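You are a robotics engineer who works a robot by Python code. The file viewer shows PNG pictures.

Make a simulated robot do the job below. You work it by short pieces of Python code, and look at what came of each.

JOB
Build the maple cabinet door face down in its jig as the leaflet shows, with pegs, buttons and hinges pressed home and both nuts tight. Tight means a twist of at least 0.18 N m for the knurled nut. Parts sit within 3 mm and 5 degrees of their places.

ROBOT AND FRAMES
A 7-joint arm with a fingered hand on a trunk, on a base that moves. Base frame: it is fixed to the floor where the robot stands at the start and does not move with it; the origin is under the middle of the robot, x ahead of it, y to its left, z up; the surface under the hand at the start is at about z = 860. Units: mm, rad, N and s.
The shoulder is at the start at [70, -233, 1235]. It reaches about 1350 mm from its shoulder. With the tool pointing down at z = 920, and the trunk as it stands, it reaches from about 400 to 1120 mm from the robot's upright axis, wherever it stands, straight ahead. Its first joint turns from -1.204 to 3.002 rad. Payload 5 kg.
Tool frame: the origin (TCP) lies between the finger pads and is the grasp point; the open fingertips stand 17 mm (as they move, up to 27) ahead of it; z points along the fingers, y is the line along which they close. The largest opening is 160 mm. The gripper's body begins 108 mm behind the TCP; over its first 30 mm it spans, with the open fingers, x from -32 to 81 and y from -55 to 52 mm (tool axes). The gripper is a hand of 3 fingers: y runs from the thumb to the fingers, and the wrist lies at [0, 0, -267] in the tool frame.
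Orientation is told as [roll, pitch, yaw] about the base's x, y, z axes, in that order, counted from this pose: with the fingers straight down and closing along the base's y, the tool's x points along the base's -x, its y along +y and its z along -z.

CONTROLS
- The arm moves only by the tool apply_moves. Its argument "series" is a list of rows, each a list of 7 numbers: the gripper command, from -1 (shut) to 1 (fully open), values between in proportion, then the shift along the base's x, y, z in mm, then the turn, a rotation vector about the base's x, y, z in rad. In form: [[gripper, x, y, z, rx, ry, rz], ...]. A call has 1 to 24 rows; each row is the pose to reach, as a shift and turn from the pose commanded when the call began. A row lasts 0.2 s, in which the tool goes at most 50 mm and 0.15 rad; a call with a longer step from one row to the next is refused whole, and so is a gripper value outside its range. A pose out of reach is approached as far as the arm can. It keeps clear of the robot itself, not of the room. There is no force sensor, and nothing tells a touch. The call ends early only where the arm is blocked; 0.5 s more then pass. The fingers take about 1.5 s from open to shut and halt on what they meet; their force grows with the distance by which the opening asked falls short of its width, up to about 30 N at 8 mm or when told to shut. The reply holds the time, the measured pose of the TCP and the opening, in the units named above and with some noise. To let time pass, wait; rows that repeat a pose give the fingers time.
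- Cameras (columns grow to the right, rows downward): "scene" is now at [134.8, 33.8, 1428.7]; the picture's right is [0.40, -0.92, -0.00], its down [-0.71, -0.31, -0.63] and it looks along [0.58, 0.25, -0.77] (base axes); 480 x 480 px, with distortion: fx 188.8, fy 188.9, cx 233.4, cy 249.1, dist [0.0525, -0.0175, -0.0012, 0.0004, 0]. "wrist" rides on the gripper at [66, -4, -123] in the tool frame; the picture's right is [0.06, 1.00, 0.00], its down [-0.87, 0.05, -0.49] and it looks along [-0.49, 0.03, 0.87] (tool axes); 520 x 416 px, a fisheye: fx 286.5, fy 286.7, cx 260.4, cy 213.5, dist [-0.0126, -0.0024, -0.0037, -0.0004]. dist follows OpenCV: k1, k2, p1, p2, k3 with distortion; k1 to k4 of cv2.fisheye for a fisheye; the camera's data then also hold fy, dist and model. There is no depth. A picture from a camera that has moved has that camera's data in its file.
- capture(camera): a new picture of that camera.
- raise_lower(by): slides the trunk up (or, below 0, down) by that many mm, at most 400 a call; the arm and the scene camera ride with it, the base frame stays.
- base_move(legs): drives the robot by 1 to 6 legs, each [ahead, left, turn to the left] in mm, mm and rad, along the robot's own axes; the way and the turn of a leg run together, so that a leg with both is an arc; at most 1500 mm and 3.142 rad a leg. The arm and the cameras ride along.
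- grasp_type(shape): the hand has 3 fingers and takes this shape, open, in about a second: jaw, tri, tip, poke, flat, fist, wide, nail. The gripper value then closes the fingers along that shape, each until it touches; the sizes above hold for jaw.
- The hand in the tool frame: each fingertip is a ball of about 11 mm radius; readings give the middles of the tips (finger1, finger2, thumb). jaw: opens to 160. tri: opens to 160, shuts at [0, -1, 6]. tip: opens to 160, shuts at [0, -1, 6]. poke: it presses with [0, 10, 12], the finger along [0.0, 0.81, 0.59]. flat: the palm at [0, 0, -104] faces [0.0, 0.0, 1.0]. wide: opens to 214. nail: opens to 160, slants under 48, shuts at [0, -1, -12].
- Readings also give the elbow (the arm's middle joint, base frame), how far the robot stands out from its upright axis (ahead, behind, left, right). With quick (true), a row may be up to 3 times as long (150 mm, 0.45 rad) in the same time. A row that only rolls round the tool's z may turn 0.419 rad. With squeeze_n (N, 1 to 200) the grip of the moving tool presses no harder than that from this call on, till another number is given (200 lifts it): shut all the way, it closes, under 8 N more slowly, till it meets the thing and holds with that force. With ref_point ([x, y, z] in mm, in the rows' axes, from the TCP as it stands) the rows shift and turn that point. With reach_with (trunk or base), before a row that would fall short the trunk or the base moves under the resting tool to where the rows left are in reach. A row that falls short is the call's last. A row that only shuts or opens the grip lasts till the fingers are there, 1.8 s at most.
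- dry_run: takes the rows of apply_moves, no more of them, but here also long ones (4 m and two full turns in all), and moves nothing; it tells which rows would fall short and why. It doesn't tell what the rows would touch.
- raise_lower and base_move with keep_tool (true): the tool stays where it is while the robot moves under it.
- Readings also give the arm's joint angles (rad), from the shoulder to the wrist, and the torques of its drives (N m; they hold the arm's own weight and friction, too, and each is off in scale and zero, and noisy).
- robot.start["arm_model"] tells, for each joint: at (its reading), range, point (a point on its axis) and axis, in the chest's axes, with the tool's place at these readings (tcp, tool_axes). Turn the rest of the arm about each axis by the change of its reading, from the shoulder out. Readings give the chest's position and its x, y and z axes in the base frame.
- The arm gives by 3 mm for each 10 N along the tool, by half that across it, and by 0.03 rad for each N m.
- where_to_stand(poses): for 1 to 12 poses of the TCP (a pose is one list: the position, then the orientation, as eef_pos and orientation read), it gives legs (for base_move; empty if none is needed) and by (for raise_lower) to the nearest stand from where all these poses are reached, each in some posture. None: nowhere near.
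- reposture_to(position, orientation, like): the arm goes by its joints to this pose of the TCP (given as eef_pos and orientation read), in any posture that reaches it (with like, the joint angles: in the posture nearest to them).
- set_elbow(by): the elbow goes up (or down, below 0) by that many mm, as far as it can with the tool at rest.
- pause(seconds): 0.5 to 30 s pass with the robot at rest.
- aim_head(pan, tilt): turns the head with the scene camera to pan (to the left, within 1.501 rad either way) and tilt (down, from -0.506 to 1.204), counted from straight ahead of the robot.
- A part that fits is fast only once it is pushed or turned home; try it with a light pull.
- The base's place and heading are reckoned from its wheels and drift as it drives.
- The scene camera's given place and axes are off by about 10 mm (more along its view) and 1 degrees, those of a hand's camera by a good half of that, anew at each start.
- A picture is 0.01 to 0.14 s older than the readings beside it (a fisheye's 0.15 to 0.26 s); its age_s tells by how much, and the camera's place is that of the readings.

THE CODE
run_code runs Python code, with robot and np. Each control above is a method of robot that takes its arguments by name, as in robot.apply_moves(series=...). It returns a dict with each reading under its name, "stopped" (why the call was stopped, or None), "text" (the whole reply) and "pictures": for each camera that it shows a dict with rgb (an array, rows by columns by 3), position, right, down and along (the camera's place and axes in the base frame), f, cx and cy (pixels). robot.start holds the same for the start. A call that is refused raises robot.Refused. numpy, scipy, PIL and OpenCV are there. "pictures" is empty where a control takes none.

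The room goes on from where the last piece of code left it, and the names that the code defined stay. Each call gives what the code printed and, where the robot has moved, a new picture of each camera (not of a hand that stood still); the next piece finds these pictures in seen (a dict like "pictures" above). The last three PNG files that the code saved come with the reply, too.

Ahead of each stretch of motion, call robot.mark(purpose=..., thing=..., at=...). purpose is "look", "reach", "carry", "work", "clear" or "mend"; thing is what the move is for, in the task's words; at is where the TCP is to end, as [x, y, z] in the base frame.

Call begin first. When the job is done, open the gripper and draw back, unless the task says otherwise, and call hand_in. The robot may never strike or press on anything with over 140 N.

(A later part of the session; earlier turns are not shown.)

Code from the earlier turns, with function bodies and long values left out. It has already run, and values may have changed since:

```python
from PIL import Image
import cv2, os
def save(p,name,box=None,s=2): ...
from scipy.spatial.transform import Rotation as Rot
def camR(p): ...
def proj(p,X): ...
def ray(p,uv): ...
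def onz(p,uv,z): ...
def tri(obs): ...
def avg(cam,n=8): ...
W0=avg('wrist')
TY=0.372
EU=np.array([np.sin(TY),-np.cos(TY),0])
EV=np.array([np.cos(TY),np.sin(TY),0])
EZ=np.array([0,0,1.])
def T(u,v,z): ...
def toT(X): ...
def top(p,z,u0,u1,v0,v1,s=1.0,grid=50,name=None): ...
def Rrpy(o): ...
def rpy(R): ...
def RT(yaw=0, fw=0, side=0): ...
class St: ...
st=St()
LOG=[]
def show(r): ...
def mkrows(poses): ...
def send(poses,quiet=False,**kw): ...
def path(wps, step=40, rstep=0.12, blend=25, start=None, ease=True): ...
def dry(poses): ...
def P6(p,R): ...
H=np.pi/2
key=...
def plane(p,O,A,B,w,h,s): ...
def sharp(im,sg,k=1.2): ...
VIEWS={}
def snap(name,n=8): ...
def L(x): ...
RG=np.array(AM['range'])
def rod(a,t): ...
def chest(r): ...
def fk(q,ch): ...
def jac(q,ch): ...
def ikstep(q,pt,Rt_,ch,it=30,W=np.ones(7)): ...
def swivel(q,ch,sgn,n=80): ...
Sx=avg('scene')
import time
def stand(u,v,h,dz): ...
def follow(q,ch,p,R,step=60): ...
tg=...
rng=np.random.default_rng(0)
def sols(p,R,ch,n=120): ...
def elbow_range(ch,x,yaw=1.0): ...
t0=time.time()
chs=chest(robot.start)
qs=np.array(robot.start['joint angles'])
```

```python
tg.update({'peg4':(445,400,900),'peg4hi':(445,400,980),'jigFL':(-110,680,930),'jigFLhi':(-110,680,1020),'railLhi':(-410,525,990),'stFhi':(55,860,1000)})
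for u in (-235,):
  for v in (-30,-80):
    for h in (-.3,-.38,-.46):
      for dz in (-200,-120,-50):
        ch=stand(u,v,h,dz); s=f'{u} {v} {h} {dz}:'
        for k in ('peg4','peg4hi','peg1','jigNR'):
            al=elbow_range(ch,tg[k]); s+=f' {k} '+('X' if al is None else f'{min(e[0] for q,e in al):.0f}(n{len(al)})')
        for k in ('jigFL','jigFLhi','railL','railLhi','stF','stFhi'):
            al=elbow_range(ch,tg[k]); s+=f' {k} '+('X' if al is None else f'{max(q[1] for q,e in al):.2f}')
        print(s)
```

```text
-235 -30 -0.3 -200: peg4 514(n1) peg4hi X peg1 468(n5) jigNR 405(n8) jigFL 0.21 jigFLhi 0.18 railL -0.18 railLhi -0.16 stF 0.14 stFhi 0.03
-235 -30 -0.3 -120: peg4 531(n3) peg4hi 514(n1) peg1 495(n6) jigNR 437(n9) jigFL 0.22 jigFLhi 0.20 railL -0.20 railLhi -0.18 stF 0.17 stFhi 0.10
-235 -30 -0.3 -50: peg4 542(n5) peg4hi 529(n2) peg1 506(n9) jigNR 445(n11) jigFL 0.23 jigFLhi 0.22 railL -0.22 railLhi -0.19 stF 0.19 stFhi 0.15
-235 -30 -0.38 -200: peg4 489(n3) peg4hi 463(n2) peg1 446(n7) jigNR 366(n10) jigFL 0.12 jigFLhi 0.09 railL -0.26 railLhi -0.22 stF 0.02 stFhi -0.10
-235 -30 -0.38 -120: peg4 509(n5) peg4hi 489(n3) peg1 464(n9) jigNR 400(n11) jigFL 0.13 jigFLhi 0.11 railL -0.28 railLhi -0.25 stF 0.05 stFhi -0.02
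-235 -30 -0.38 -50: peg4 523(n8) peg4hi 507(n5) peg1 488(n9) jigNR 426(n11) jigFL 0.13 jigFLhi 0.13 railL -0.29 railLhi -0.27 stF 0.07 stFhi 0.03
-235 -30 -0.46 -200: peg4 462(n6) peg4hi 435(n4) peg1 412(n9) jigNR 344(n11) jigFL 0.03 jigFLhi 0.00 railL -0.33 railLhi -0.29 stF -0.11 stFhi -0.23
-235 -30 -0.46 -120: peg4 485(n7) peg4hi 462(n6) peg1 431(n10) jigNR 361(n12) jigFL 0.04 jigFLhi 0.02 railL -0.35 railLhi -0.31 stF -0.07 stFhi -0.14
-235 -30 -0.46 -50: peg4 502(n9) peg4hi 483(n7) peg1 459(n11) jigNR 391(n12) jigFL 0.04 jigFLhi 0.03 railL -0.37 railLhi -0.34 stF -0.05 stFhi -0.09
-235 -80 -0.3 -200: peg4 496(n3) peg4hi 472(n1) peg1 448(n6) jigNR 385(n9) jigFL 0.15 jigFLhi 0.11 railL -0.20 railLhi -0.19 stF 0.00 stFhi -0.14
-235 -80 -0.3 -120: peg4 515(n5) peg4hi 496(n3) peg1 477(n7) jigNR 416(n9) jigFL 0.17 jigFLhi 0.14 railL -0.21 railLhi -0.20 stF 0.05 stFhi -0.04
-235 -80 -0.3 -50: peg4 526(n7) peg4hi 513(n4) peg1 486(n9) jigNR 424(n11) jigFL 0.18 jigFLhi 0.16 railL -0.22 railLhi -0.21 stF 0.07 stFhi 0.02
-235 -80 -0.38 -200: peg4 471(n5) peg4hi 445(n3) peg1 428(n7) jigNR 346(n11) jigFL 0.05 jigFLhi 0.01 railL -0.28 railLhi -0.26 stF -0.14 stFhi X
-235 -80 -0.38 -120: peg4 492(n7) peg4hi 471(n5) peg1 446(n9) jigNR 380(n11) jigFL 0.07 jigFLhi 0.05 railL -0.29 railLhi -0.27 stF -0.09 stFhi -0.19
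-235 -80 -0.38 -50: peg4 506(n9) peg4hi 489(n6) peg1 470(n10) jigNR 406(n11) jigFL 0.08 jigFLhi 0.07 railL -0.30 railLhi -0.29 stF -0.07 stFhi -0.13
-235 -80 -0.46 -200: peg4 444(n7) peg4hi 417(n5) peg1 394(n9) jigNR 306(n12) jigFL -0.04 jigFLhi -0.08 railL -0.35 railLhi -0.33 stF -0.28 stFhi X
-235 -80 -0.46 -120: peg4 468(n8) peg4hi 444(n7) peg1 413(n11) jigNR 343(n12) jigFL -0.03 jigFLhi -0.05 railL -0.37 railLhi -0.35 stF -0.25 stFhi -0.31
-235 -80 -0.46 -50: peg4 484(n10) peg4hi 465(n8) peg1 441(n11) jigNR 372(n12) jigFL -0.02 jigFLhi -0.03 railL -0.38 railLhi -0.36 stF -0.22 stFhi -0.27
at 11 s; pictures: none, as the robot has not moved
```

```python
ch=chest(st.last); q=np.array(st.last['joint angles'])
sw=swivel(q,ch,-1); q=sw[-1][0]; print(sw[-1])
p,R,_,_=fk(q,ch)
u0,v0=toT([*st.last['robot x, y, heading'][:2],0])[:2]; h0=st.last['robot x, y, heading'][2]-TY
print(u0,v0,h0)
for t in np.linspace(0,1,11):
    ch=stand(u0+(-235-u0)*t,v0+(-50-v0)*t,h0+(-.43-h0)*t,0); q,e=ikstep(q,p,R,ch); print(round(t,1),q,toT(fk(q,ch)[2][3]).round(),round(e,1))
for dz in (-50,-100,-150):
    ch=stand(-235,-50,-.43,dz); q,e=ikstep(q,p,R,ch); print(dz,q,toT(fk(q,ch)[2][3]).round())
seq=[((345,590,1040),H),((345,590,880),H),((345,590,1000),H),((85,420,1000),H),((85,420,880),H),((85,420,1000),H),((55,860,1000),H),((55,860,875),H),((55,680,1000),H),((55,410,920),H),((-245,560,1000),.13),((-245,560,875),.13),((210,545,1000),0),((-410,525,1000),.35),((-410,525,875),.35),((-410,525,1000),.35),((-110,545,1000),np.pi),((445,400,990),1.2),((445,400,900),1.2),((445,400,980),1.2),((-110,680,990),1.2),((400,400,980),1.2),((-110,410,990),1.2),((350,400,980),1.2),((400,690,900),1.2)]
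for x,y in seq:
    q,es,em=follow(q,ch,T(*x),RT(y),step=40); print(x,round(y,2),q,'elbow max u',es[:,0].max().round(),es[-1].round(),round(em,1))
```

```text
(array([ 2.61,  0.64, -2.54,  2.23, -0.93,  0.5 ,  0.35]), array([ 489.06,  300.16, 1619.19]))
-57.90971779477061 -38.37583334508878 0.013000000000000012
0.0 [ 2.61  0.64 -2.54  2.23 -0.93  0.5   0.35] [ 488.  300. 1621.] 0.0
0.1 [ 2.59  0.61 -2.53  2.2  -0.92  0.5   0.31] [ 474.  285. 1622.] 0.0
0.2 [ 2.57  0.59 -2.52  2.17 -0.91  0.51  0.27] [ 459.  271. 1624.] 0.0
0.3 [ 2.55  0.56 -2.51  2.14 -0.9   0.52  0.23] [ 443.  258. 1625.] 0.0
0.4 [ 2.53  0.54 -2.5   2.11 -0.89  0.53  0.19] [ 427.  245. 1626.] 0.0
0.5 [ 2.52  0.51 -2.5   2.08 -0.88  0.54  0.15] [ 410.  233. 1626.] 0.0
0.6 [ 2.5   0.48 -2.49  2.05 -0.87  0.55  0.11] [ 392.  221. 1626.] 0.0
0.7 [ 2.48  0.45 -2.48  2.01 -0.86  0.56  0.07] [ 374.  210. 1626.] 0.0
0.8 [ 2.46  0.42 -2.47  1.97 -0.85  0.58  0.03] [ 356.  200. 1625.] 0.0
0.9 [ 2.45  0.39 -2.47  1.94 -0.84  0.59 -0.  ] [ 336.  191. 1624.] 0.0
1.0 [ 2.43  0.35 -2.46  1.9  -0.83  0.61 -0.04] [ 317.  182. 1623.] 0.0
-50 [ 2.49  0.35 -2.45  1.87 -0.86  0.69 -0.07] [ 305.  161. 1595.]
-100 [ 2.55  0.34 -2.45  1.84 -0.89  0.77 -0.1 ] [ 290.  142. 1566.]
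-150 [ 2.6   0.32 -2.45  1.79 -0.93  0.85 -0.14] [ 273.  125. 1535.]
(345, 590, 1040) 1.57 [ 2.5   0.39 -2.57  1.59 -1.03  0.83 -1.01] elbow max u 323.0 [ 323.  146. 1490.] 0.0
(345, 590, 880) 1.57 [ 2.32  0.45 -2.55  1.69 -0.91  0.6  -0.9 ] elbow max u 374.0 [ 374.  184. 1417.] 0.0
(345, 590, 1000) 1.57 [ 2.46  0.41 -2.55  1.62 -1.    0.77 -0.97] elbow max u 364.0 [ 339.  153. 1473.] 0.0
(85, 420, 1000) 1.57 [ 2.59  0.47 -2.21  2.22 -0.95  0.65 -0.34] elbow max u 345.0 [ 331.   82. 1514.] 0.0
(85, 420, 880) 1.57 [ 2.42  0.44 -2.27  2.28 -0.88  0.42 -0.29] elbow max u 349.0 [ 349.  154. 1464.] 0.0
(85, 420, 1000) 1.57 [ 2.59  0.47 -2.21  2.22 -0.95  0.65 -0.34] elbow max u 346.0 [ 331.   81. 1515.] 0.0
(55, 860, 1000) 1.57 [ 2.2  -0.21 -2.53  0.96 -0.95  1.11 -0.79] elbow max u 317.0 [  71.  389. 1385.] 0.0
(55, 860, 875) 1.57 [ 2.08 -0.16 -2.46  1.04 -0.91  0.9  -0.72] elbow max u 108.0 [ 108.  412. 1332.] 0.0
(55, 680, 1000) 1.57 [ 2.37  0.12 -2.27  1.59 -0.98  0.79 -0.57] elbow max u 209.0 [ 209.  270. 1474.] 0.0
(55, 410, 920) 1.57 [ 2.45  0.44 -2.17  2.3  -0.93  0.49 -0.23] elbow max u 342.0 [ 342.  142. 1477.] 0.0
(-245, 560, 1000) 0.13 [ 2.35 -0.06 -1.83  1.79 -1.07  0.69  1.37] elbow max u 319.0 [ 109.  312. 1473.] 0.0
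(-245, 560, 875) 0.13 [ 2.21 -0.1  -1.91  1.85 -1.    0.5   1.43] elbow max u 111.0 [ 110.  367. 1407.] 0.0
(210, 545, 1000) 0 [ 2.43  0.48 -2.26  1.85 -1.14  0.65  0.83] elbow max u 363.0 [ 363.  141. 1459.] 0.0
(-410, 525, 1000) 0.35 [ 2.41 -0.29 -1.73  1.67 -1.02  0.75  1.33] elbow max u 351.0 [ -25.  323. 1474.] 0.0
(-410, 525, 875) 0.35 [ 2.26 -0.35 -1.82  1.73 -0.95  0.56  1.4 ] elbow max u -25.0 [ -32.  376. 1409.] 0.0
(-410, 525, 1000) 0.35 [ 2.4  -0.29 -1.73  1.67 -1.02  0.75  1.33] elbow max u -25.0 [ -25.  323. 1474.] 0.0
(-110, 545, 1000) 3.14 [ 2.7  -0.06 -2.36  1.96 -0.38  0.79 -1.53] elbow max u 63.0 [  62.  177. 1582.] 0.0
(445, 400, 990) 1.2 [ 2.61  0.79 -2.57  1.87 -1.25  0.59 -0.81] elbow max u 452.0 [ 452.  -32. 1425.] 0.0
(445, 400, 900) 1.2 [ 2.5   0.84 -2.57  1.92 -1.17  0.46 -0.75] elbow max u 480.0 [ 480.  -17. 1382.] 0.0
(445, 400, 980) 1.2 [ 2.6   0.8  -2.55  1.88 -1.25  0.57 -0.8 ] elbow max u 473.0 [ 458.  -31. 1417.] 0.0
(-110, 680, 990) 1.2 [ 2.29 -0.02 -2.04  1.56 -1.1   0.73 -0.05] elbow max u 450.0 [ 146.  326. 1446.] 0.0
(400, 400, 980) 1.2 [ 2.59  0.8  -2.5   1.95 -1.25  0.57 -0.7 ] elbow max u 456.0 [ 456.  -27. 1419.] 0.0
(-110, 410, 990) 1.2 [ 2.46  0.25 -1.88  2.23 -0.95  0.63  0.43] elbow max u 450.0 [ 247.  197. 1510.] 0.0
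(350, 400, 980) 1.2 [ 2.58  0.78 -2.44  2.03 -1.23  0.57 -0.59] elbow max u 450.0 [ 450.  -18. 1426.] 0.0
(400, 690, 900) 1.2 [ 2.16  0.36 -2.45  1.29 -1.1   0.7  -0.78] elbow max u 443.0 [ 358.  258. 1362.] 0.0
at 11 s; pictures: none, as the robot has not moved
```

```python
robot.mark(purpose='mend',thing='elbow clear of the wall',at=L(st.p))
r=robot.set_elbow(by=85); show(r); print(r['stands out'])
r=robot.base_move(legs=[[-49,172,-0.443]],keep_tool=True); show(r); print(r['text'])
if not r['stopped']:
    r=robot.raise_lower(by=-150,keep_tool=True); show(r)
    r=robot.aim_head(pan=0.0,tilt=0.75); show(r); print(r['text'])
st.last=r; st.p=np.array(r['eef_pos']); st.R=Rrpy(r['orientation'])
S2=avg('scene'); snap('n0')
save(S2,'a.png',(60,140,440,340),3.5)
```

```text
t 12.3 T [ 188.99  564.73 1063.5 ] cmd [ 188.66  564.97 1063.3 ] rpy [ 0.01 -0.01  1.02] w 159.7 elbow [ 493.  305. 1610.] q [2.594, 0.649, -2.505, 2.227, -0.958, 0.494, 0.353] stop None
[696.0, 280.0, 280.0, 659.0]
t 16.4 T [ 205.54  554.3  1063.4 ] cmd [ 188.66  564.97 1063.3 ] rpy [ 0.01 -0.01  0.99] w 159.7 elbow [ 329.  168. 1616.] q [2.419, 0.363, -2.428, 1.892, -0.871, 0.604, -0.045] stop None
clock: 16.4
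eef_pos: [591.1, 10.0, 1063.4]
orientation: [0.01, -0.005, 1.361]
width: 159.7
shape: jaw
fingertips: [[14.6, 90.2, 5.8], [-15.3, 89.9, 6.0], [1.0, -91.3, 4.8]]
joint angles: [2.419, 0.363, -2.428, 1.892, -0.871, 0.604, -0.045]
joint torques: [44.73, -2.35, 12.93, -8.34, -0.04, 0.1, 0.2]
elbow: [276.6, -245.7, 1615.8]
trunk travel left (down, up): [-624.0, 316.0]
robot x, y, heading: [-132.6, 202.8, -0.079]
stands out: [844.0, 280.0, 280.0, 507.0]
chest position: [-127.6, 197.8, 1233.6]
chest axes: [[0.9967, -0.0816, -0.0041], [0.0816, 0.9967, 0.0025], [0.0039, -0.0028, 1.0]]
head pan, tilt: [-0.12, 0.85]
t 19.2 T [ 205.9  554.7 1063.7] cmd [ 188.66  564.97 1063.3 ] rpy [ 0.01 -0.01  0.99] w 159.7 elbow [ 282.  120. 1533.] q [2.592, 0.33, -2.423, 1.785, -0.969, 0.845, -0.148] stop None
t 20.3 T [ 206.09  554.63 1063.2 ] cmd [ 188.66  564.97 1063.3 ] rpy [ 0.01 -0.01  0.99] w 159.7 elbow [ 282.  120. 1533.] q [2.59, 0.33, -2.423, 1.785, -0.969, 0.843, -0.148] stop None
clock: 20.3
eef_pos: [591.6, 9.6, 1063.2]
orientation: [0.01, -0.005, 1.361]
width: 159.7
shape: jaw
fingertips: [[14.6, 90.2, 5.8], [-15.3, 89.9, 6.0], [1.0, -91.3, 4.8]]
joint angles: [2.59, 0.33, -2.423, 1.785, -0.969, 0.843, -0.148]
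joint torques: [40.27, -2.9, 12.14, -11.34, -0.03, 0.19, 0.19]
elbow: [214.0, -219.3, 1533.3]
trunk travel left (down, up): [-474.0, 466.0]
robot x, y, heading: [-132.6, 202.6, -0.079]
stands out: [844.0, 280.0, 280.0, 489.0]
chest position: [-127.8, 197.9, 1084.7]
chest axes: [[0.9967, -0.0813, -0.004], [0.0814, 0.9967, 0.0029], [0.0037, -0.0032, 1.0]]
head pan, tilt: [0.0, 0.752]
at 20 s; pictures: scene, wrist, a.png
```

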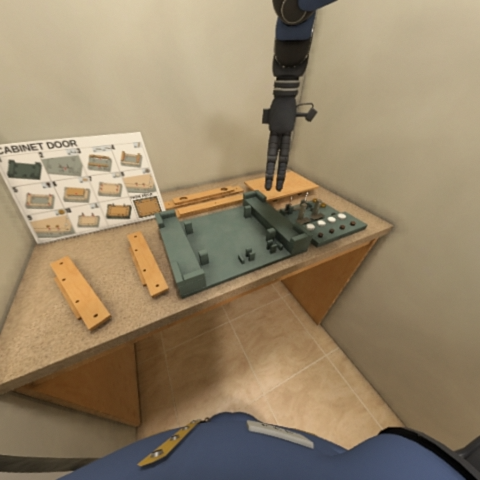

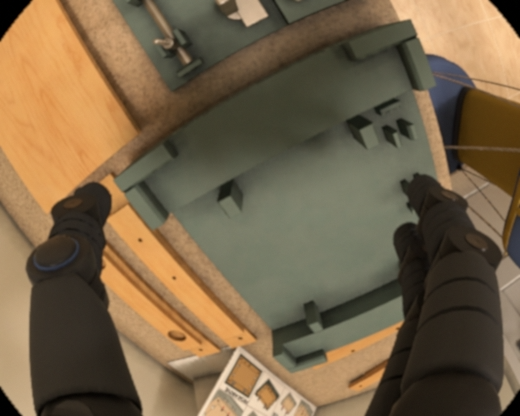

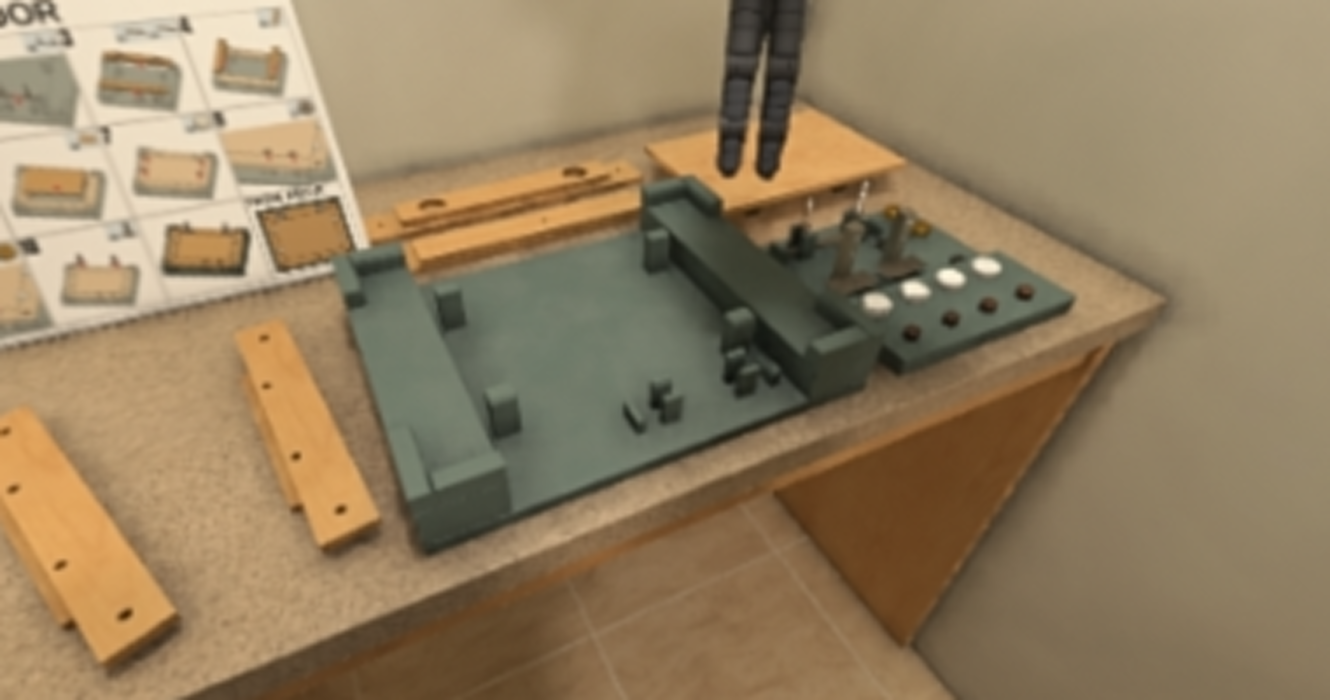

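```python
def setframe(ty,O):
    global TY,EU,EV,OT
    TY=ty; EU=np.array([np.sin(TY),-np.cos(TY),0]); EV=np.array([np.cos(TY),np.sin(TY),0]); OT=np.array(O,float)
def T(u,v,z): return OT+u*EU+v*EV+z*EZ
def toT(X): X=np.asarray(X)-OT; return np.stack([X@EU,X@EV,X@EZ],-1)
def D(u,v,z): return u*EU+v*EV+z*EZ
def toD(X): X=np.asarray(X); return np.stack([X@EU,X@EV,X@EZ],-1)
setframe(0.372-0.031,[0,0,0]); O_=st.p-D(188.7,565,st.p[2]); setframe(TY,O_); print(OT,toT(st.p))
def top(p,z,u0,u1,v0,v1,s=1.0,grid=50,name=None,gain=1.0,marks=()):
    us=u0+(np.arange(int((u1-u0)*s))+.5)/s; vs=v1-(np.arange(int((v1-v0)*s))+.5)/s
    U,V=np.meshgrid(us,vs); X=OT+U[...,None]*EU+V[...,None]*EV+z*EZ
    m=proj(p,X).astype(np.float32)
    im=cv2.remap(p['rgb'],m[...,0],m[...,1],cv2.INTER_CUBIC)
    if gain!=1: im=(255*(im/255.)**(1/gain)).astype(np.uint8)
    if grid:
        ov=im.copy()
        for u in np.arange(np.ceil(u0/grid)*grid,u1,grid):
            x=int((u-u0)*s); cv2.line(ov,(x,0),(x,im.shape[0]),(0,255,255),1)
        for v in np.arange(np.ceil(v0/grid)*grid,v1,grid):
            y=int((v1-v)*s); cv2.line(ov,(0,y),(im.shape[1],y),(0,255,255),1)
        im=cv2.addWeighted(im,.8,ov,.2,0)
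        for u in np.arange(np.ceil(u0/grid)*grid,u1,grid):
            cv2.putText(im,str(int(u)),(int((u-u0)*s)+1,11),0,.38,(0,255,255),1)
        for v in np.arange(np.ceil(v0/grid)*grid,v1,grid):
            cv2.putText(im,str(int(v)),(0,int((v1-v)*s)-2),0,.38,(0,255,255),1)
    for u,v in marks: cv2.drawMarker(im,(int((u-u0)*s),int((v1-v)*s)),(255,0,0),cv2.MARKER_CROSS,12,1)
    if name: Image.fromarray(im).save(name)
    return im
def simul(poses):
    r=st.last; ch=chest(r); q=np.array(r['joint angles']); pa,Ra,_,_=fk(q,ch); off=pa-np.array(r['eef_pos']); eu=-1e9; em=0
    for p,R,g in poses:
        q,e=ikstep(q,p+off,R,ch); eu=max(eu,toT(fk(q,ch)[2][3])[0]); em=max(em,e)
    return q,eu,em
def send(poses,quiet=False,**kw):
    q,eu,em=simul(poses)
    if eu>508 or em>3: raise RuntimeError(f'plan not safe: elbow u {eu:.0f}, miss {em:.1f}, q {q}')
    r=None
    for i in range(0,len(poses),24):
        ch=poses[i:i+24]
        r=robot.apply_moves(series=mkrows(ch),**kw)
        st.p,st.R,st.g=np.array(ch[-1][0]),ch[-1][1],ch[-1][2]; st.last=r
        if r['stopped']:
            st.p=np.array(r['eef_pos']); st.R=Rrpy(r['orientation'])
        LOG.append((st.p.copy(),st.R.copy(),st.g,{k:v for k,v in r.items() if k!='pictures'}))
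        if r['stopped']:
            print('STOPPED',r['text']); raise RuntimeError('stopped')
    if not quiet: show(r)
    return r
def show(r):
    e=toD(Rot.from_matrix(Rrpy(r['orientation'])@st.R.T).as_rotvec())*1000
    print('t',r['clock'],'T',toT(r['eef_pos']),'cmd',toT(st.p),'rot err mrad',e.round(),'w',r['width'],'elbow',toT(r['elbow']).round(),'q',np.array(r['joint angles']),'tq',r['joint torques'])
OLD=dict(VIEWS); n0=VIEWS['n0']; VIEWS={'n0':n0}
robot.mark(purpose='reach',thing='handle',at=L(T(345,590,885)))
send(path([(T(345,575,1030),RT(H),1)])); snap('tray1')
save(np.rot90(VIEWS['tray1']['rgb'],-1),'b.png',None,2.5)
top(VIEWS['tray1'],880,230,500,360,720,4,grid=20,name='a.png',gain=1.3);
```

```text
[-3.97 -1.52  0.  ] [ 188.7  565.  1063.2]
t 22.1 T [ 342.54  576.3  1031.4 ] cmd [ 345.  575. 1030.] rot err mrad [-2.  1.  1.] w 159.7 elbow [ 368.  132. 1457.] q [ 2.45  0.48 -2.4   1.62 -1.21  0.73 -1.06] tq [45.21, -10.56, 14.94, -9.49, 0.01, 0.24, 0.19]
at 22 s; pictures: scene, wrist, b.png, a.png
```

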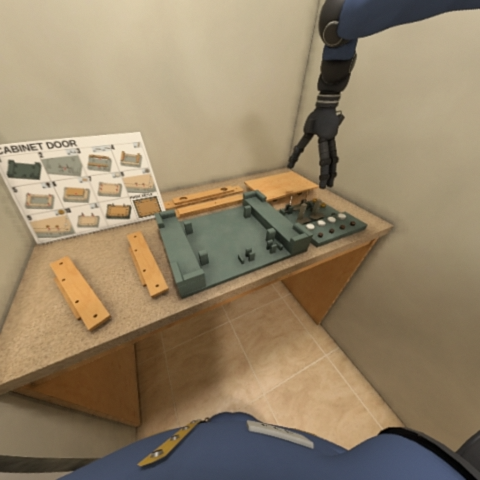

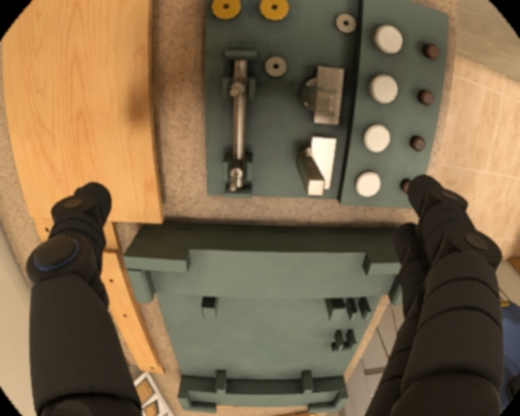

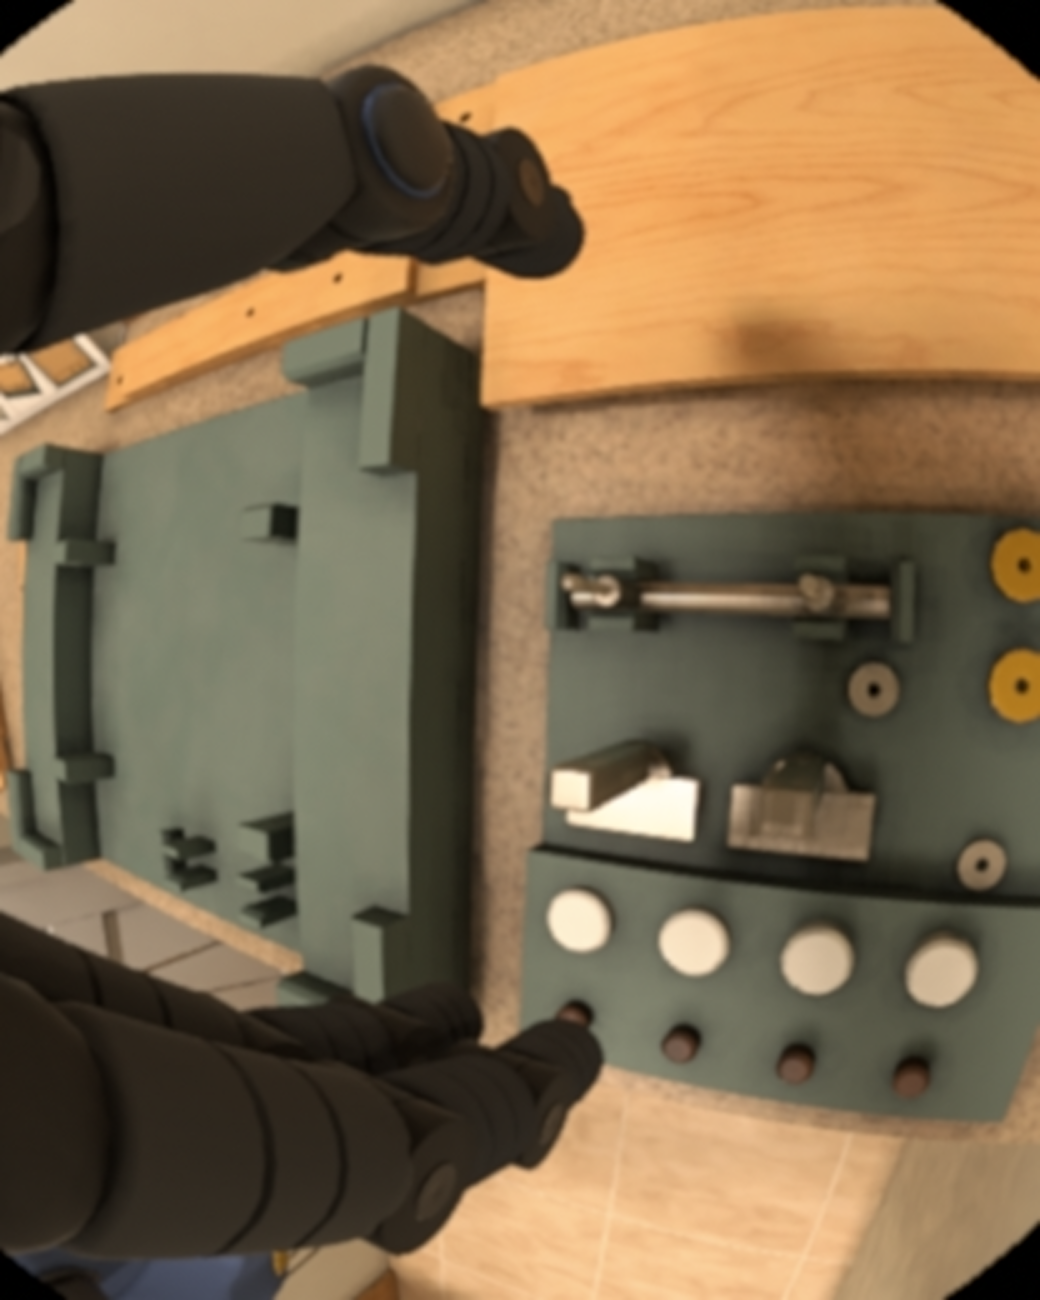

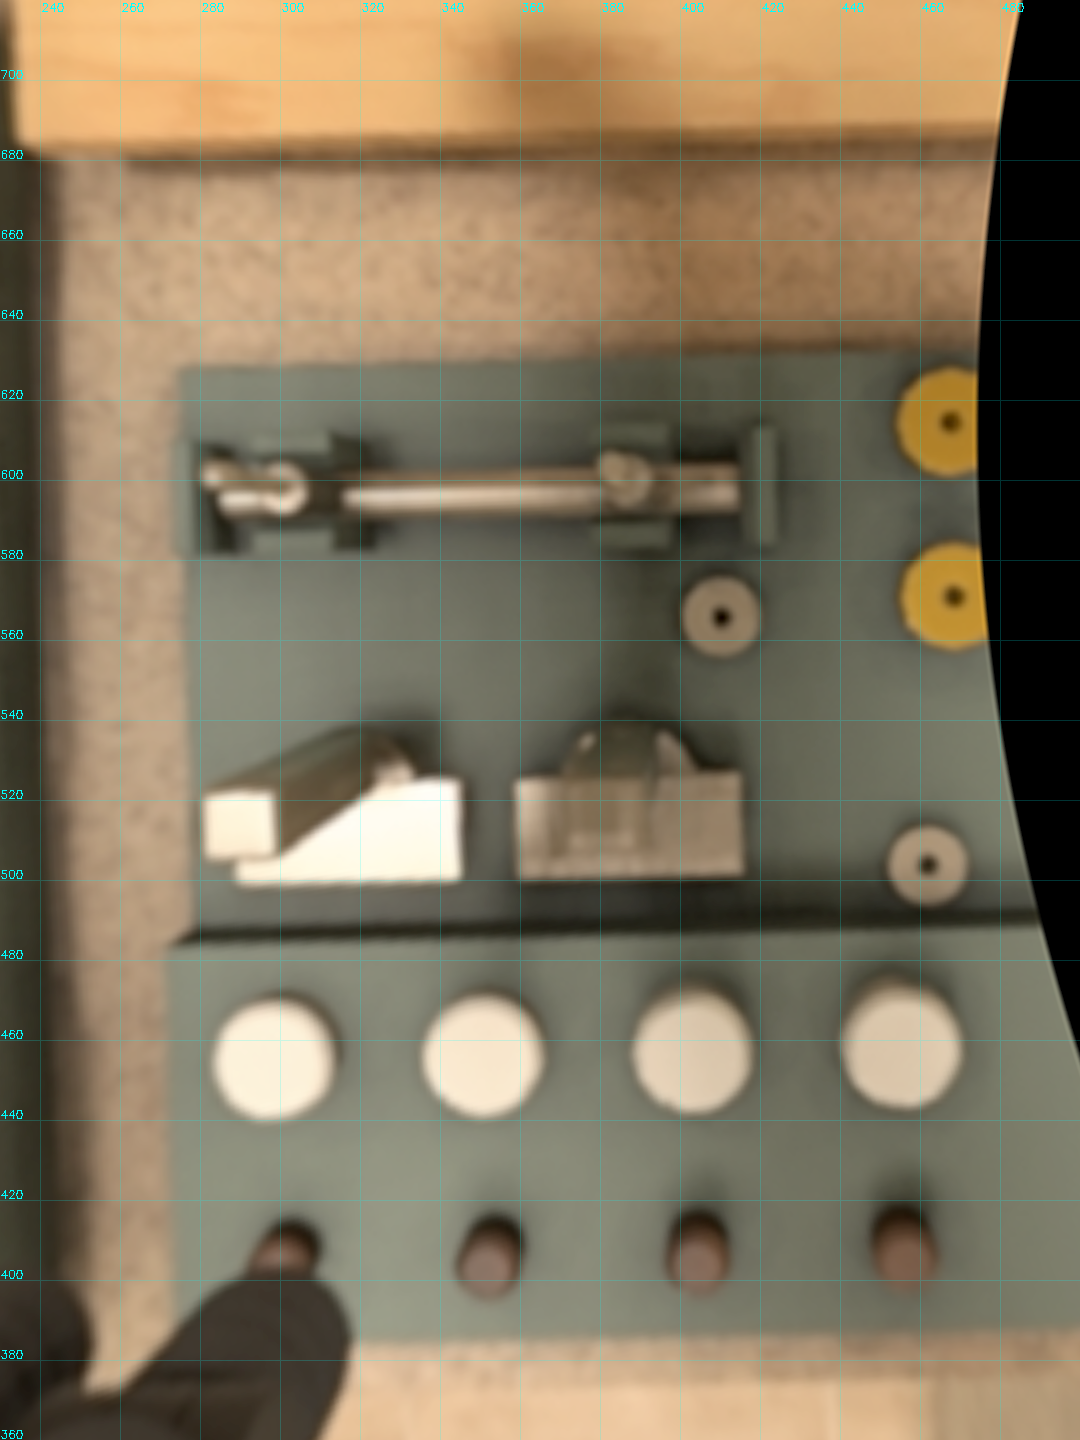

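```python
ps=[robot.capture(camera='wrist')['pictures']['wrist'] for i in range(6)]
print(np.array([p['position'] for p in ps])); print(np.array([p['along'] for p in ps])*1000)
# nominal mount from the views
for k,p in {**OLD,**VIEWS}.items():
    if 'read' in p:
        R=Rrpy(p['read']['orientation']); print(k,R.T@(p['position']-p['read']['eef_pos']),Rot.from_matrix(R.T@camR(p).T).as_rotvec()*1000)
ALL={'w0':W0,**OLD,**VIEWS}
for k in ('w0','w1','jig0'): pass
ims=[top(ALL[k],860,-300,500,330,1000,.8,gain=1.1) for k in ('jig0','tray0','n0','tray1')]
Image.fromarray(np.vstack([np.hstack(ims[:2]),np.hstack(ims[2:])])).save('a.png')
```

```text
[[ 679.  -193.6 1153.2]
 [ 679.  -193.6 1153.2]
 [ 679.  -193.6 1153.2]
 [ 679.  -193.6 1153.2]
 [ 679.  -193.6 1153.2]
 [ 679.  -193.6 1153.2]]
[[-193.2  454.5 -869.5]
 [-193.2  454.5 -869.5]
 [-193.2  454.5 -869.5]
 [-193.2  454.5 -869.5]
 [-193.2  454.5 -869.5]
 [-193.2  454.5 -869.5]]
leaf [  66.42   -1.84 -122.62] [-410.44 -386.11 1473.25]
jig0 [  66.76   -3.71 -122.93] [-411.23 -386.27 1472.18]
tray0 [  66.79   -3.87 -123.2 ] [-412.1 -387.9 1472.6]
n0 [  66.66   -3.58 -123.58] [-413.18 -385.61 1471.7 ]
tray1 [  66.77   -2.78 -121.87] [-411.13 -390.22 1473.89]
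at 22 s; pictures: a.png
```

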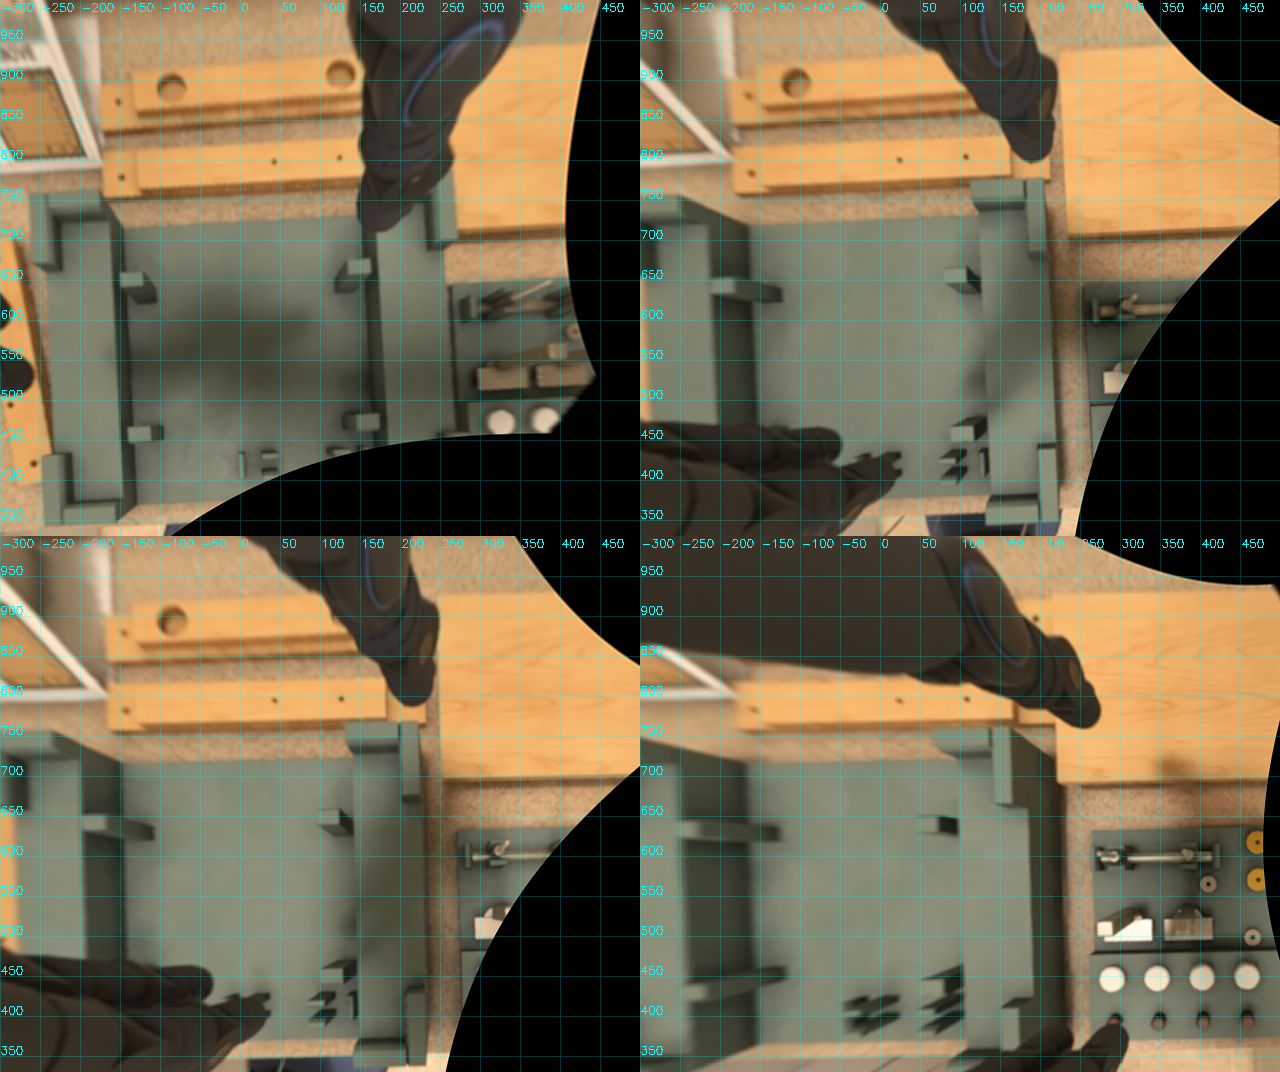

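```python
from scipy.optimize import least_squares
from scipy.sparse import lil_matrix
for k in ALL: ALL[k]['grp']='A' if k=='w0' else ('B' if k in OLD and k!='n0' else 'C')
CAL=dict(he=np.zeros(6),A=np.array([OT[0],OT[1],-0.031]),B=np.array([OT[0],OT[1],-0.031]),C=np.zeros(3))
def cv_(p,cal=None,extra=None):
    cal=cal or CAL; R=camR(p).T; he=cal['he']
    pos=p['position']+R@he[:3]; R=R@Rot.from_rotvec(he[3:]).as_matrix()
    g=cal[p.get('grp','C')]; G=Rot.from_euler('z',g[2]).as_matrix()
    pos=G@pos+[g[0],g[1],0]; R=G@R
    if extra is not None: pos=pos+extra[:3]; R=Rot.from_rotvec(extra[3:]).as_matrix()@R
    q=dict(p); q['position']=pos; q['right'],q['down'],q['along']=R.T; return q
FM=np.zeros((416,520),np.uint8)
cv2.fillPoly(FM,[np.array([(22,416),(22,250),(48,200),(90,176),(116,190),(112,300),(146,416)]),np.array([(360,416),(392,300),(388,228),(405,215),(404,180),(425,168),(470,195),(506,250),(506,416)])],1)
yy,xx=np.mgrid[:416,:520]; FM[np.hypot(xx-260,yy-213)>298]=1
def gray(p):
    if 'gray' not in p: p['gray']=np.log(p['rgb'].astype(np.float32).mean(2)+10)
    return p['gray']
def patch(p,X,A,B,h,s):
    a=np.arange(-int(h*s),int(h*s)+1)/s; Aa,Bb=np.meshgrid(a,a)
    m=proj(p,X+Aa[...,None]*A+Bb[...,None]*B).astype(np.float32)
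    return cv2.remap(gray(p),m[...,0],m[...,1],cv2.INTER_CUBIC,borderMode=cv2.BORDER_REPLICATE),m
def res_of(p,X,A,B):
    J=np.stack([proj(p,X+A)-proj(p,X),proj(p,X+B)-proj(p,X)]); return np.linalg.svd(J)[1][-1]
def okpatch(p,X,A,B,h):
    m=proj(p,np.array([X+A*i*h+B*j*h for i in(-1,0,1) for j in(-1,0,1)]))
    if (m<2).any() or (m[:,0]>517).any() or (m[:,1]>413).any(): return False
    return not p.get('mask',FM)[m[:,1].astype(int),m[:,0].astype(int)].any()
def match(views,X,A,B,h,search,thr=.75,minres=.3):
    c=[(res_of(p,X,A,B),k) for k,p in views.items() if okpatch(p,X,A,B,h)]
    c=sorted([x for x in c if x[0]>minres],reverse=True)
    if len(c)<2: return {}
    ref=c[0][1]; obs={ref:proj(views[ref],X)}; s=2.
    for rs,k in c[1:]:
        a,_=patch(views[ref],X,A,B,h+search,s); b,_=patch(views[k],X,A,B,h+search,s)
        sg=np.sqrt(max((1/rs)**2-(1/c[0][0])**2,.01))*s*.9
        a=cv2.GaussianBlur(a,(0,0),sg); hp=s*4/min(rs,1)
        a=a-cv2.GaussianBlur(a,(0,0),hp); b=b-cv2.GaussianBlur(b,(0,0),hp)
        n=int(search*s); r=cv2.matchTemplate(b,a[n:-n,n:-n],cv2.TM_CCOEFF_NORMED)
        _,mx,_,(i,j)=cv2.minMaxLoc(r)
        if mx<thr or min(i,j)==0 or i==r.shape[1]-1 or j==r.shape[0]-1: continue
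        Hs=np.array([[r[j,i-1]+r[j,i+1]-2*mx,(r[j+1,i+1]+r[j-1,i-1]-r[j+1,i-1]-r[j-1,i+1])/4],[0,r[j-1,i]+r[j+1,i]-2*mx]]); Hs[1,0]=Hs[0,1]
        ev=np.linalg.eigvalsh(-Hs)
        if ev[0]<=0 or ev[0]<ev[1]/8: continue
        d=-np.linalg.solve(Hs,[(r[j,i+1]-r[j,i-1])/2,(r[j+1,i]-r[j-1,i])/2])
        obs[k]=proj(views[k],X+A*(i+d[0]-n)/s+B*(j+d[1]-n)/s)
    return obs if len(obs)>1 else {}
SEED=[]
for u in range(-540,600,30):
    for v in range(365,1000,30):
        if (u<-310 and v<760) or (v>905 and u>-120) or (255<u and 640<v<680) or (u>490 and v<680) or (720<v<745 and -100<u<150): SEED.append(['tab',T(u,v,860),EU,EV,12])
for u in (258,):
    for v in range(380,640,22): SEED.append(['tab',T(u,v,860),EU,EV,8])
Bd=-(0.563*EV+0.826*EZ)
for a in range(15,420,35):
    for b in range(15,295,35): SEED.append(['leaf',T(-552,959,1116)+EU*a+Bd*b,EU,Bd,17])
for u,v,z in [(-112,766,872),(75,775,882),(153,776,882),(220,770,872),(-110,857,872),(220,868,872),(-42,867,882),(158,872,882),(-257,677,882),(-262,604,882),(-248,505,882),(-224,437,882),(-459,635,882),(-444,563,882),(-405,474,882),(-364,413,882)]:
    SEED.append(['hole',T(u,v,z),EU,EV,20 if v>866 and abs(u)<200 and u!=-110 else 10])
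for u in range(280,540,40):
    for v in range(705,880,40): SEED.append(['pan',T(u,v,890),EU,EV,18])
for u,v,z in [(300,456,890),(350,457,890),(402,458,890),(410,566,868),(467,613,875),(467,571,875)]: SEED.append(['tray',T(u,v,z),EU,EV,18])
def domatch(search):
    V={k:cv_(p) for k,p in ALL.items()}
    for k in V: V[k]['gray']=gray(ALL[k])
    out=[]
    for i,(kind,X,A,B,h) in enumerate(SEED):
        o=match(V,X,A,B,h,search)
        if o: out.append((i,o))
    return out
def BA(M,groups=('A','B'),sigp=.3,sigr=.0007,verbose=True):
    names=list(ALL); nv=len(names); ng=len(groups); n0_=6+3*ng; n1=n0_+6*nv
    idx={k:[(j,o[k]) for j,(i,o) in enumerate(M) if k in o] for k in names}
    sc=np.r_[1,1,1,1e-3,1e-3,1e-3]
    def unpack(x):
        cal=dict(CAL); cal['he']=x[:6]*sc
        for a,g in enumerate(groups): cal[g]=x[6+3*a:9+3*a]*[1,1,1e-3]
        return cal,x[n0_:n1].reshape(-1,6)*sc,x[n1:].reshape(-1,3)
    X0=np.array([SEED[i][1] for i,o in M]); tab=[j for j,(i,o) in enumerate(M) if SEED[i][0]=='tab']
    def f(x,parts=False):
        cal,ex,X=unpack(x); R_=[]
        for a,k in enumerate(names):
            if idx[k]:
                p=cv_(ALL[k],cal,ex[a]); R_.append(((proj(p,X[[j for j,_ in idx[k]]])-np.array([o for _,o in idx[k]]))/.25).ravel())
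            else: R_.append(np.zeros(0))
        if parts: return R_
        return np.concatenate(R_+[(ex/np.r_[[sigp]*3,[sigr]*3]).ravel(),x[:6]/[4,4,4,8,8,8],((X-X0)/30).ravel()])
    x=np.r_[CAL['he']/sc,np.concatenate([CAL[g]/[1,1,1e-3] for g in groups]) if groups else [],np.zeros(6*nv),X0.ravel()]
    m=len(f(x)); Sp=lil_matrix((m,len(x)),dtype=int); r=0
    for a,k in enumerate(names):
        for j,_ in idx[k]:
            Sp[r:r+2,:n0_]=1; Sp[r:r+2,n0_+6*a:n0_+6*a+6]=1; Sp[r:r+2,n1+3*j:n1+3*j+3]=1; r+=2
    nobs=r
    for i in range(6*nv): Sp[r,n0_+i]=1; r+=1
    for i in range(6): Sp[r,i]=1; r+=1
    for i in range(3*len(M)): Sp[r,n1+i]=1; r+=1
    from scipy.optimize._numdiff import approx_derivative,group_columns
    import scipy.sparse as sp, scipy.sparse.linalg as spl
    Sp=Sp.tocsr(); gr=group_columns(Sp)
    for it in range(14):
        r_=f(x); J=approx_derivative(f,x,method='2-point',abs_step=1e-4,sparsity=(Sp,gr))
        e=np.hypot(r_[:nobs:2],r_[1:nobs:2]); c=max(1.5,12/(it+1)); w=np.ones(m); w[:nobs]=np.repeat(1/(1+(e/c)**2),2)
        Hh=(J.T@sp.diags(w)@J).tocsc(); x=x-spl.spsolve(Hh,J.T@(w*r_))
    cal,ex,X=unpack(x); CAL.update(cal)
    lu=spl.splu(Hh); sd=np.sqrt([lu.solve(np.eye(len(x),1,-i).ravel())[i] for i in range(6)])
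    if verbose:
        print('he',x[:6],'sd',sd,[(g,CAL[g]*[1,1,1000]) for g in groups])
        for a,(k,r_) in enumerate(zip(names,f(x,True))):
            if len(r_): print(' ',k,len(r_)//2,'med px',round(np.median(np.hypot(r_[::2],r_[1::2]))*.25,2),ex[a]/sc)
        if tab: print('table z',np.percentile(X[tab,2],[25,50,75]))
    return X
t0=time.time(); M=domatch(14); print(len(M),time.time()-t0); X=BA(M); print(time.time()-t0)
M=domatch(7); print(len(M)); X=BA(M)
for (i,o),x in zip(M,X):
    if SEED[i][0] in('hole','tray','pan'): print(SEED[i][0],toT(x),list(o))
```

```text
160 7.097535133361816
he [-2.83 -0.93  7.61 -7.68  2.82 13.99] sd [1.15 0.95 0.94 1.35 1.03 1.46] [('A', array([-4.76, -0.33, -8.34])), ('B', array([ -3.78,  -3.39, -22.85]))]
  w0 76 med px 0.06 [-0.    0.    0.04  0.35  0.1   0.  ]
  leaf 61 med px 0.07 [ 0.27 -0.44 -0.36 -0.43  0.12 -0.8 ]
  w1 120 med px 0.07 [-0.75 -0.01  0.17 -0.58  1.21  1.17]
  jig0 32 med px 0.22 [ 0.81  0.65  0.54  2.06 -2.19 -1.61]
  tray0 34 med px 0.09 [-0.33 -0.21  0.17 -0.52 -0.06  0.99]
  n0 35 med px 0.11 [ 0.21  0.   -0.38 -0.79 -0.06 -0.06]
  tray1 25 med px 0.07 [-0.12 -0.04 -0.22 -0.19  0.64 -0.08]
table z [858.66 859.93 860.78]
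8.03946328163147
143
he [-2.38 -1.22  7.   -7.26  1.77 12.78] sd [1.11 0.95 0.92 1.4  0.99 1.41] [('A', array([-3.93, -1.42, -7.4 ])), ('B', array([ -3.69,  -3.66, -22.55]))]
  w0 85 med px 0.06 [-0.    0.    0.21  0.5   0.31  0.  ]
  leaf 54 med px 0.08 [ 0.32 -0.44 -0.46 -0.53  0.04 -0.84]
  w1 102 med px 0.06 [-0.86 -0.04  0.1  -0.48  1.6   0.9 ]
  jig0 34 med px 0.17 [ 0.87  0.72  0.49  1.88 -2.47 -1.22]
  tray0 28 med px 0.12 [-0.32 -0.23  0.24 -0.32  0.01  0.77]
  n0 28 med px 0.07 [ 0.2   0.   -0.33 -0.61 -0.2  -0.14]
  tray1 15 med px 0.1 [-0.14  0.02 -0.28 -0.21  0.66  0.06]
table z [858.58 859.59 860.75]
hole [ 74.78 774.52 881.99] ['tray0', 'n0', 'jig0', 'w0', 'tray1']
hole [153.11 775.81 881.88] ['tray0', 'n0', 'w0']
hole [-41.91 866.72 882.01] ['w0', 'tray0', 'n0']
hole [-258.46  677.27  878.22] ['w0', 'w1', 'jig0']
hole [-263.17  603.75  877.93] ['w0', 'w1']
hole [-222.21  433.8   878.39] ['w1', 'jig0']
hole [-459.89  633.88  878.91] ['w1', 'w0']
hole [-444.88  561.79  878.13] ['w1', 'w0']
hole [-405.09  471.47  879.96] ['w1', 'jig0']
hole [-363.73  410.1   878.76] ['w1', 'jig0']
pan [280.22 742.67 893.34] ['tray0', 'n0']
pan [280.23 823.   892.44] ['tray0', 'n0']
pan [323.52 815.89 899.33] ['tray1', 'n0']
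pan [362.08 739.07 898.99] ['tray1', 'tray0', 'n0']
pan [362.04 816.14 899.06] ['tray1', 'tray0', 'n0']
tray [300.81 455.9  890.33] ['tray1', 'w0']
at 22 s; pictures: none, as the robot has not moved
```

```python
MP=np.array([66.5,-3.7,-122.9]); MR=Rot.from_rotvec([-.4115,-.3875,1.4727]).as_matrix()
def toolpose(p):
    R=camR(p).T@MR.T; return p['position']-R@MP,R
def C(k): 
    p=ALL[k] if isinstance(k,str) else k
    return cv_(p)
def crop(p,cen,h,s,pts=(),lines=(),gain=1.0,ticks=True):
    cx,cy=int(round(cen[0])),int(round(cen[1])); hx,hy=(h,h) if np.isscalar(h) else h
    x0,y0=cx-hx,cy-hy
    Mx=np.array([[s,0,-x0*s],[0,s,-y0*s]],float)
    im=cv2.warpAffine(p['rgb'],Mx,(int(2*hx*s),int(2*hy*s)),flags=cv2.INTER_CUBIC)
    if gain!=1: im=(255*(im/255.)**(1/gain)).astype(np.uint8)
    f=lambda uv:(np.asarray(uv)-[x0,y0])*s
    for X in pts:
        a=f(proj(p,X)); cv2.drawMarker(im,(int(round(a[0])),int(round(a[1]))),(255,0,0),cv2.MARKER_CROSS,9,1)
    for Ln in lines:
        a=f(proj(p,np.asarray(Ln))); cv2.polylines(im,[np.round(a*16).astype(np.int32)],False,(0,255,255),1,cv2.LINE_AA,4)
    if ticks:
        for x in range((x0//10+1)*10,x0+2*hx,10):
            cv2.line(im,(int((x-x0)*s),0),(int((x-x0)*s),6),(255,255,0),1)
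            if s>=4 or x%20==0: cv2.putText(im,str(x),(int((x-x0)*s)-10,17),0,.35,(255,255,0),1)
        for y in range((y0//10+1)*10,y0+2*hy,10):
            cv2.line(im,(0,int((y-y0)*s)),(6,int((y-y0)*s)),(255,255,0),1)
            if s>=4 or y%20==0: cv2.putText(im,str(y),(8,int((y-y0)*s)+4),0,.35,(255,255,0),1)
    return im
def circ(c,r,n=None,k=40):
    n=EZ if n is None else n/np.linalg.norm(n); a=np.cross(n,[1,.1,0]); a/=np.linalg.norm(a); b=np.cross(n,a)
    t=np.linspace(0,2*np.pi,k)[:,None]; return c+r*(np.cos(t)*a+np.sin(t)*b)
def balls(k,r=11):
    p0=ALL[k] if isinstance(k,str) else k; P,R=toolpose(p0); p=cv_(p0); out=[]
    for t in p0['read']['fingertips']:
        c=P+R@np.array(t); out.append(circ(c,r,c-p['position']))
    return out
def sv(ims,name,cols=None):
    if isinstance(ims,list):
        cols=cols or len(ims); h=max(i.shape[0] for i in ims); w=max(i.shape[1] for i in ims)
        ims=[np.pad(i,((0,h-i.shape[0]),(0,w-i.shape[1]),(0,0))) for i in ims]
        while len(ims)%cols: ims.append(np.zeros_like(ims[0]))
        ims=np.vstack([np.hstack(ims[i:i+cols]) for i in range(0,len(ims),cols)])
    Image.fromarray(ims).save(name)
p=C('tray1')
sv([crop(p,(90,205),45,7,lines=balls('tray1'),gain=1.6),crop(p,(420,215),45,7,lines=balls('tray1'),gain=1.6)],'a.png')
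sv([crop(C('tray1'),(238,170),35,9,gain=1.4),crop(C('n0'),(175,45),35,9,gain=1.4),crop(C('jig0'),(30,100),35,9,gain=1.4),crop(C('tray1'),(238,80),35,9,gain=1.4)],'b.png',2)
```

```text
at 22 s; pictures: a.png, b.png
```

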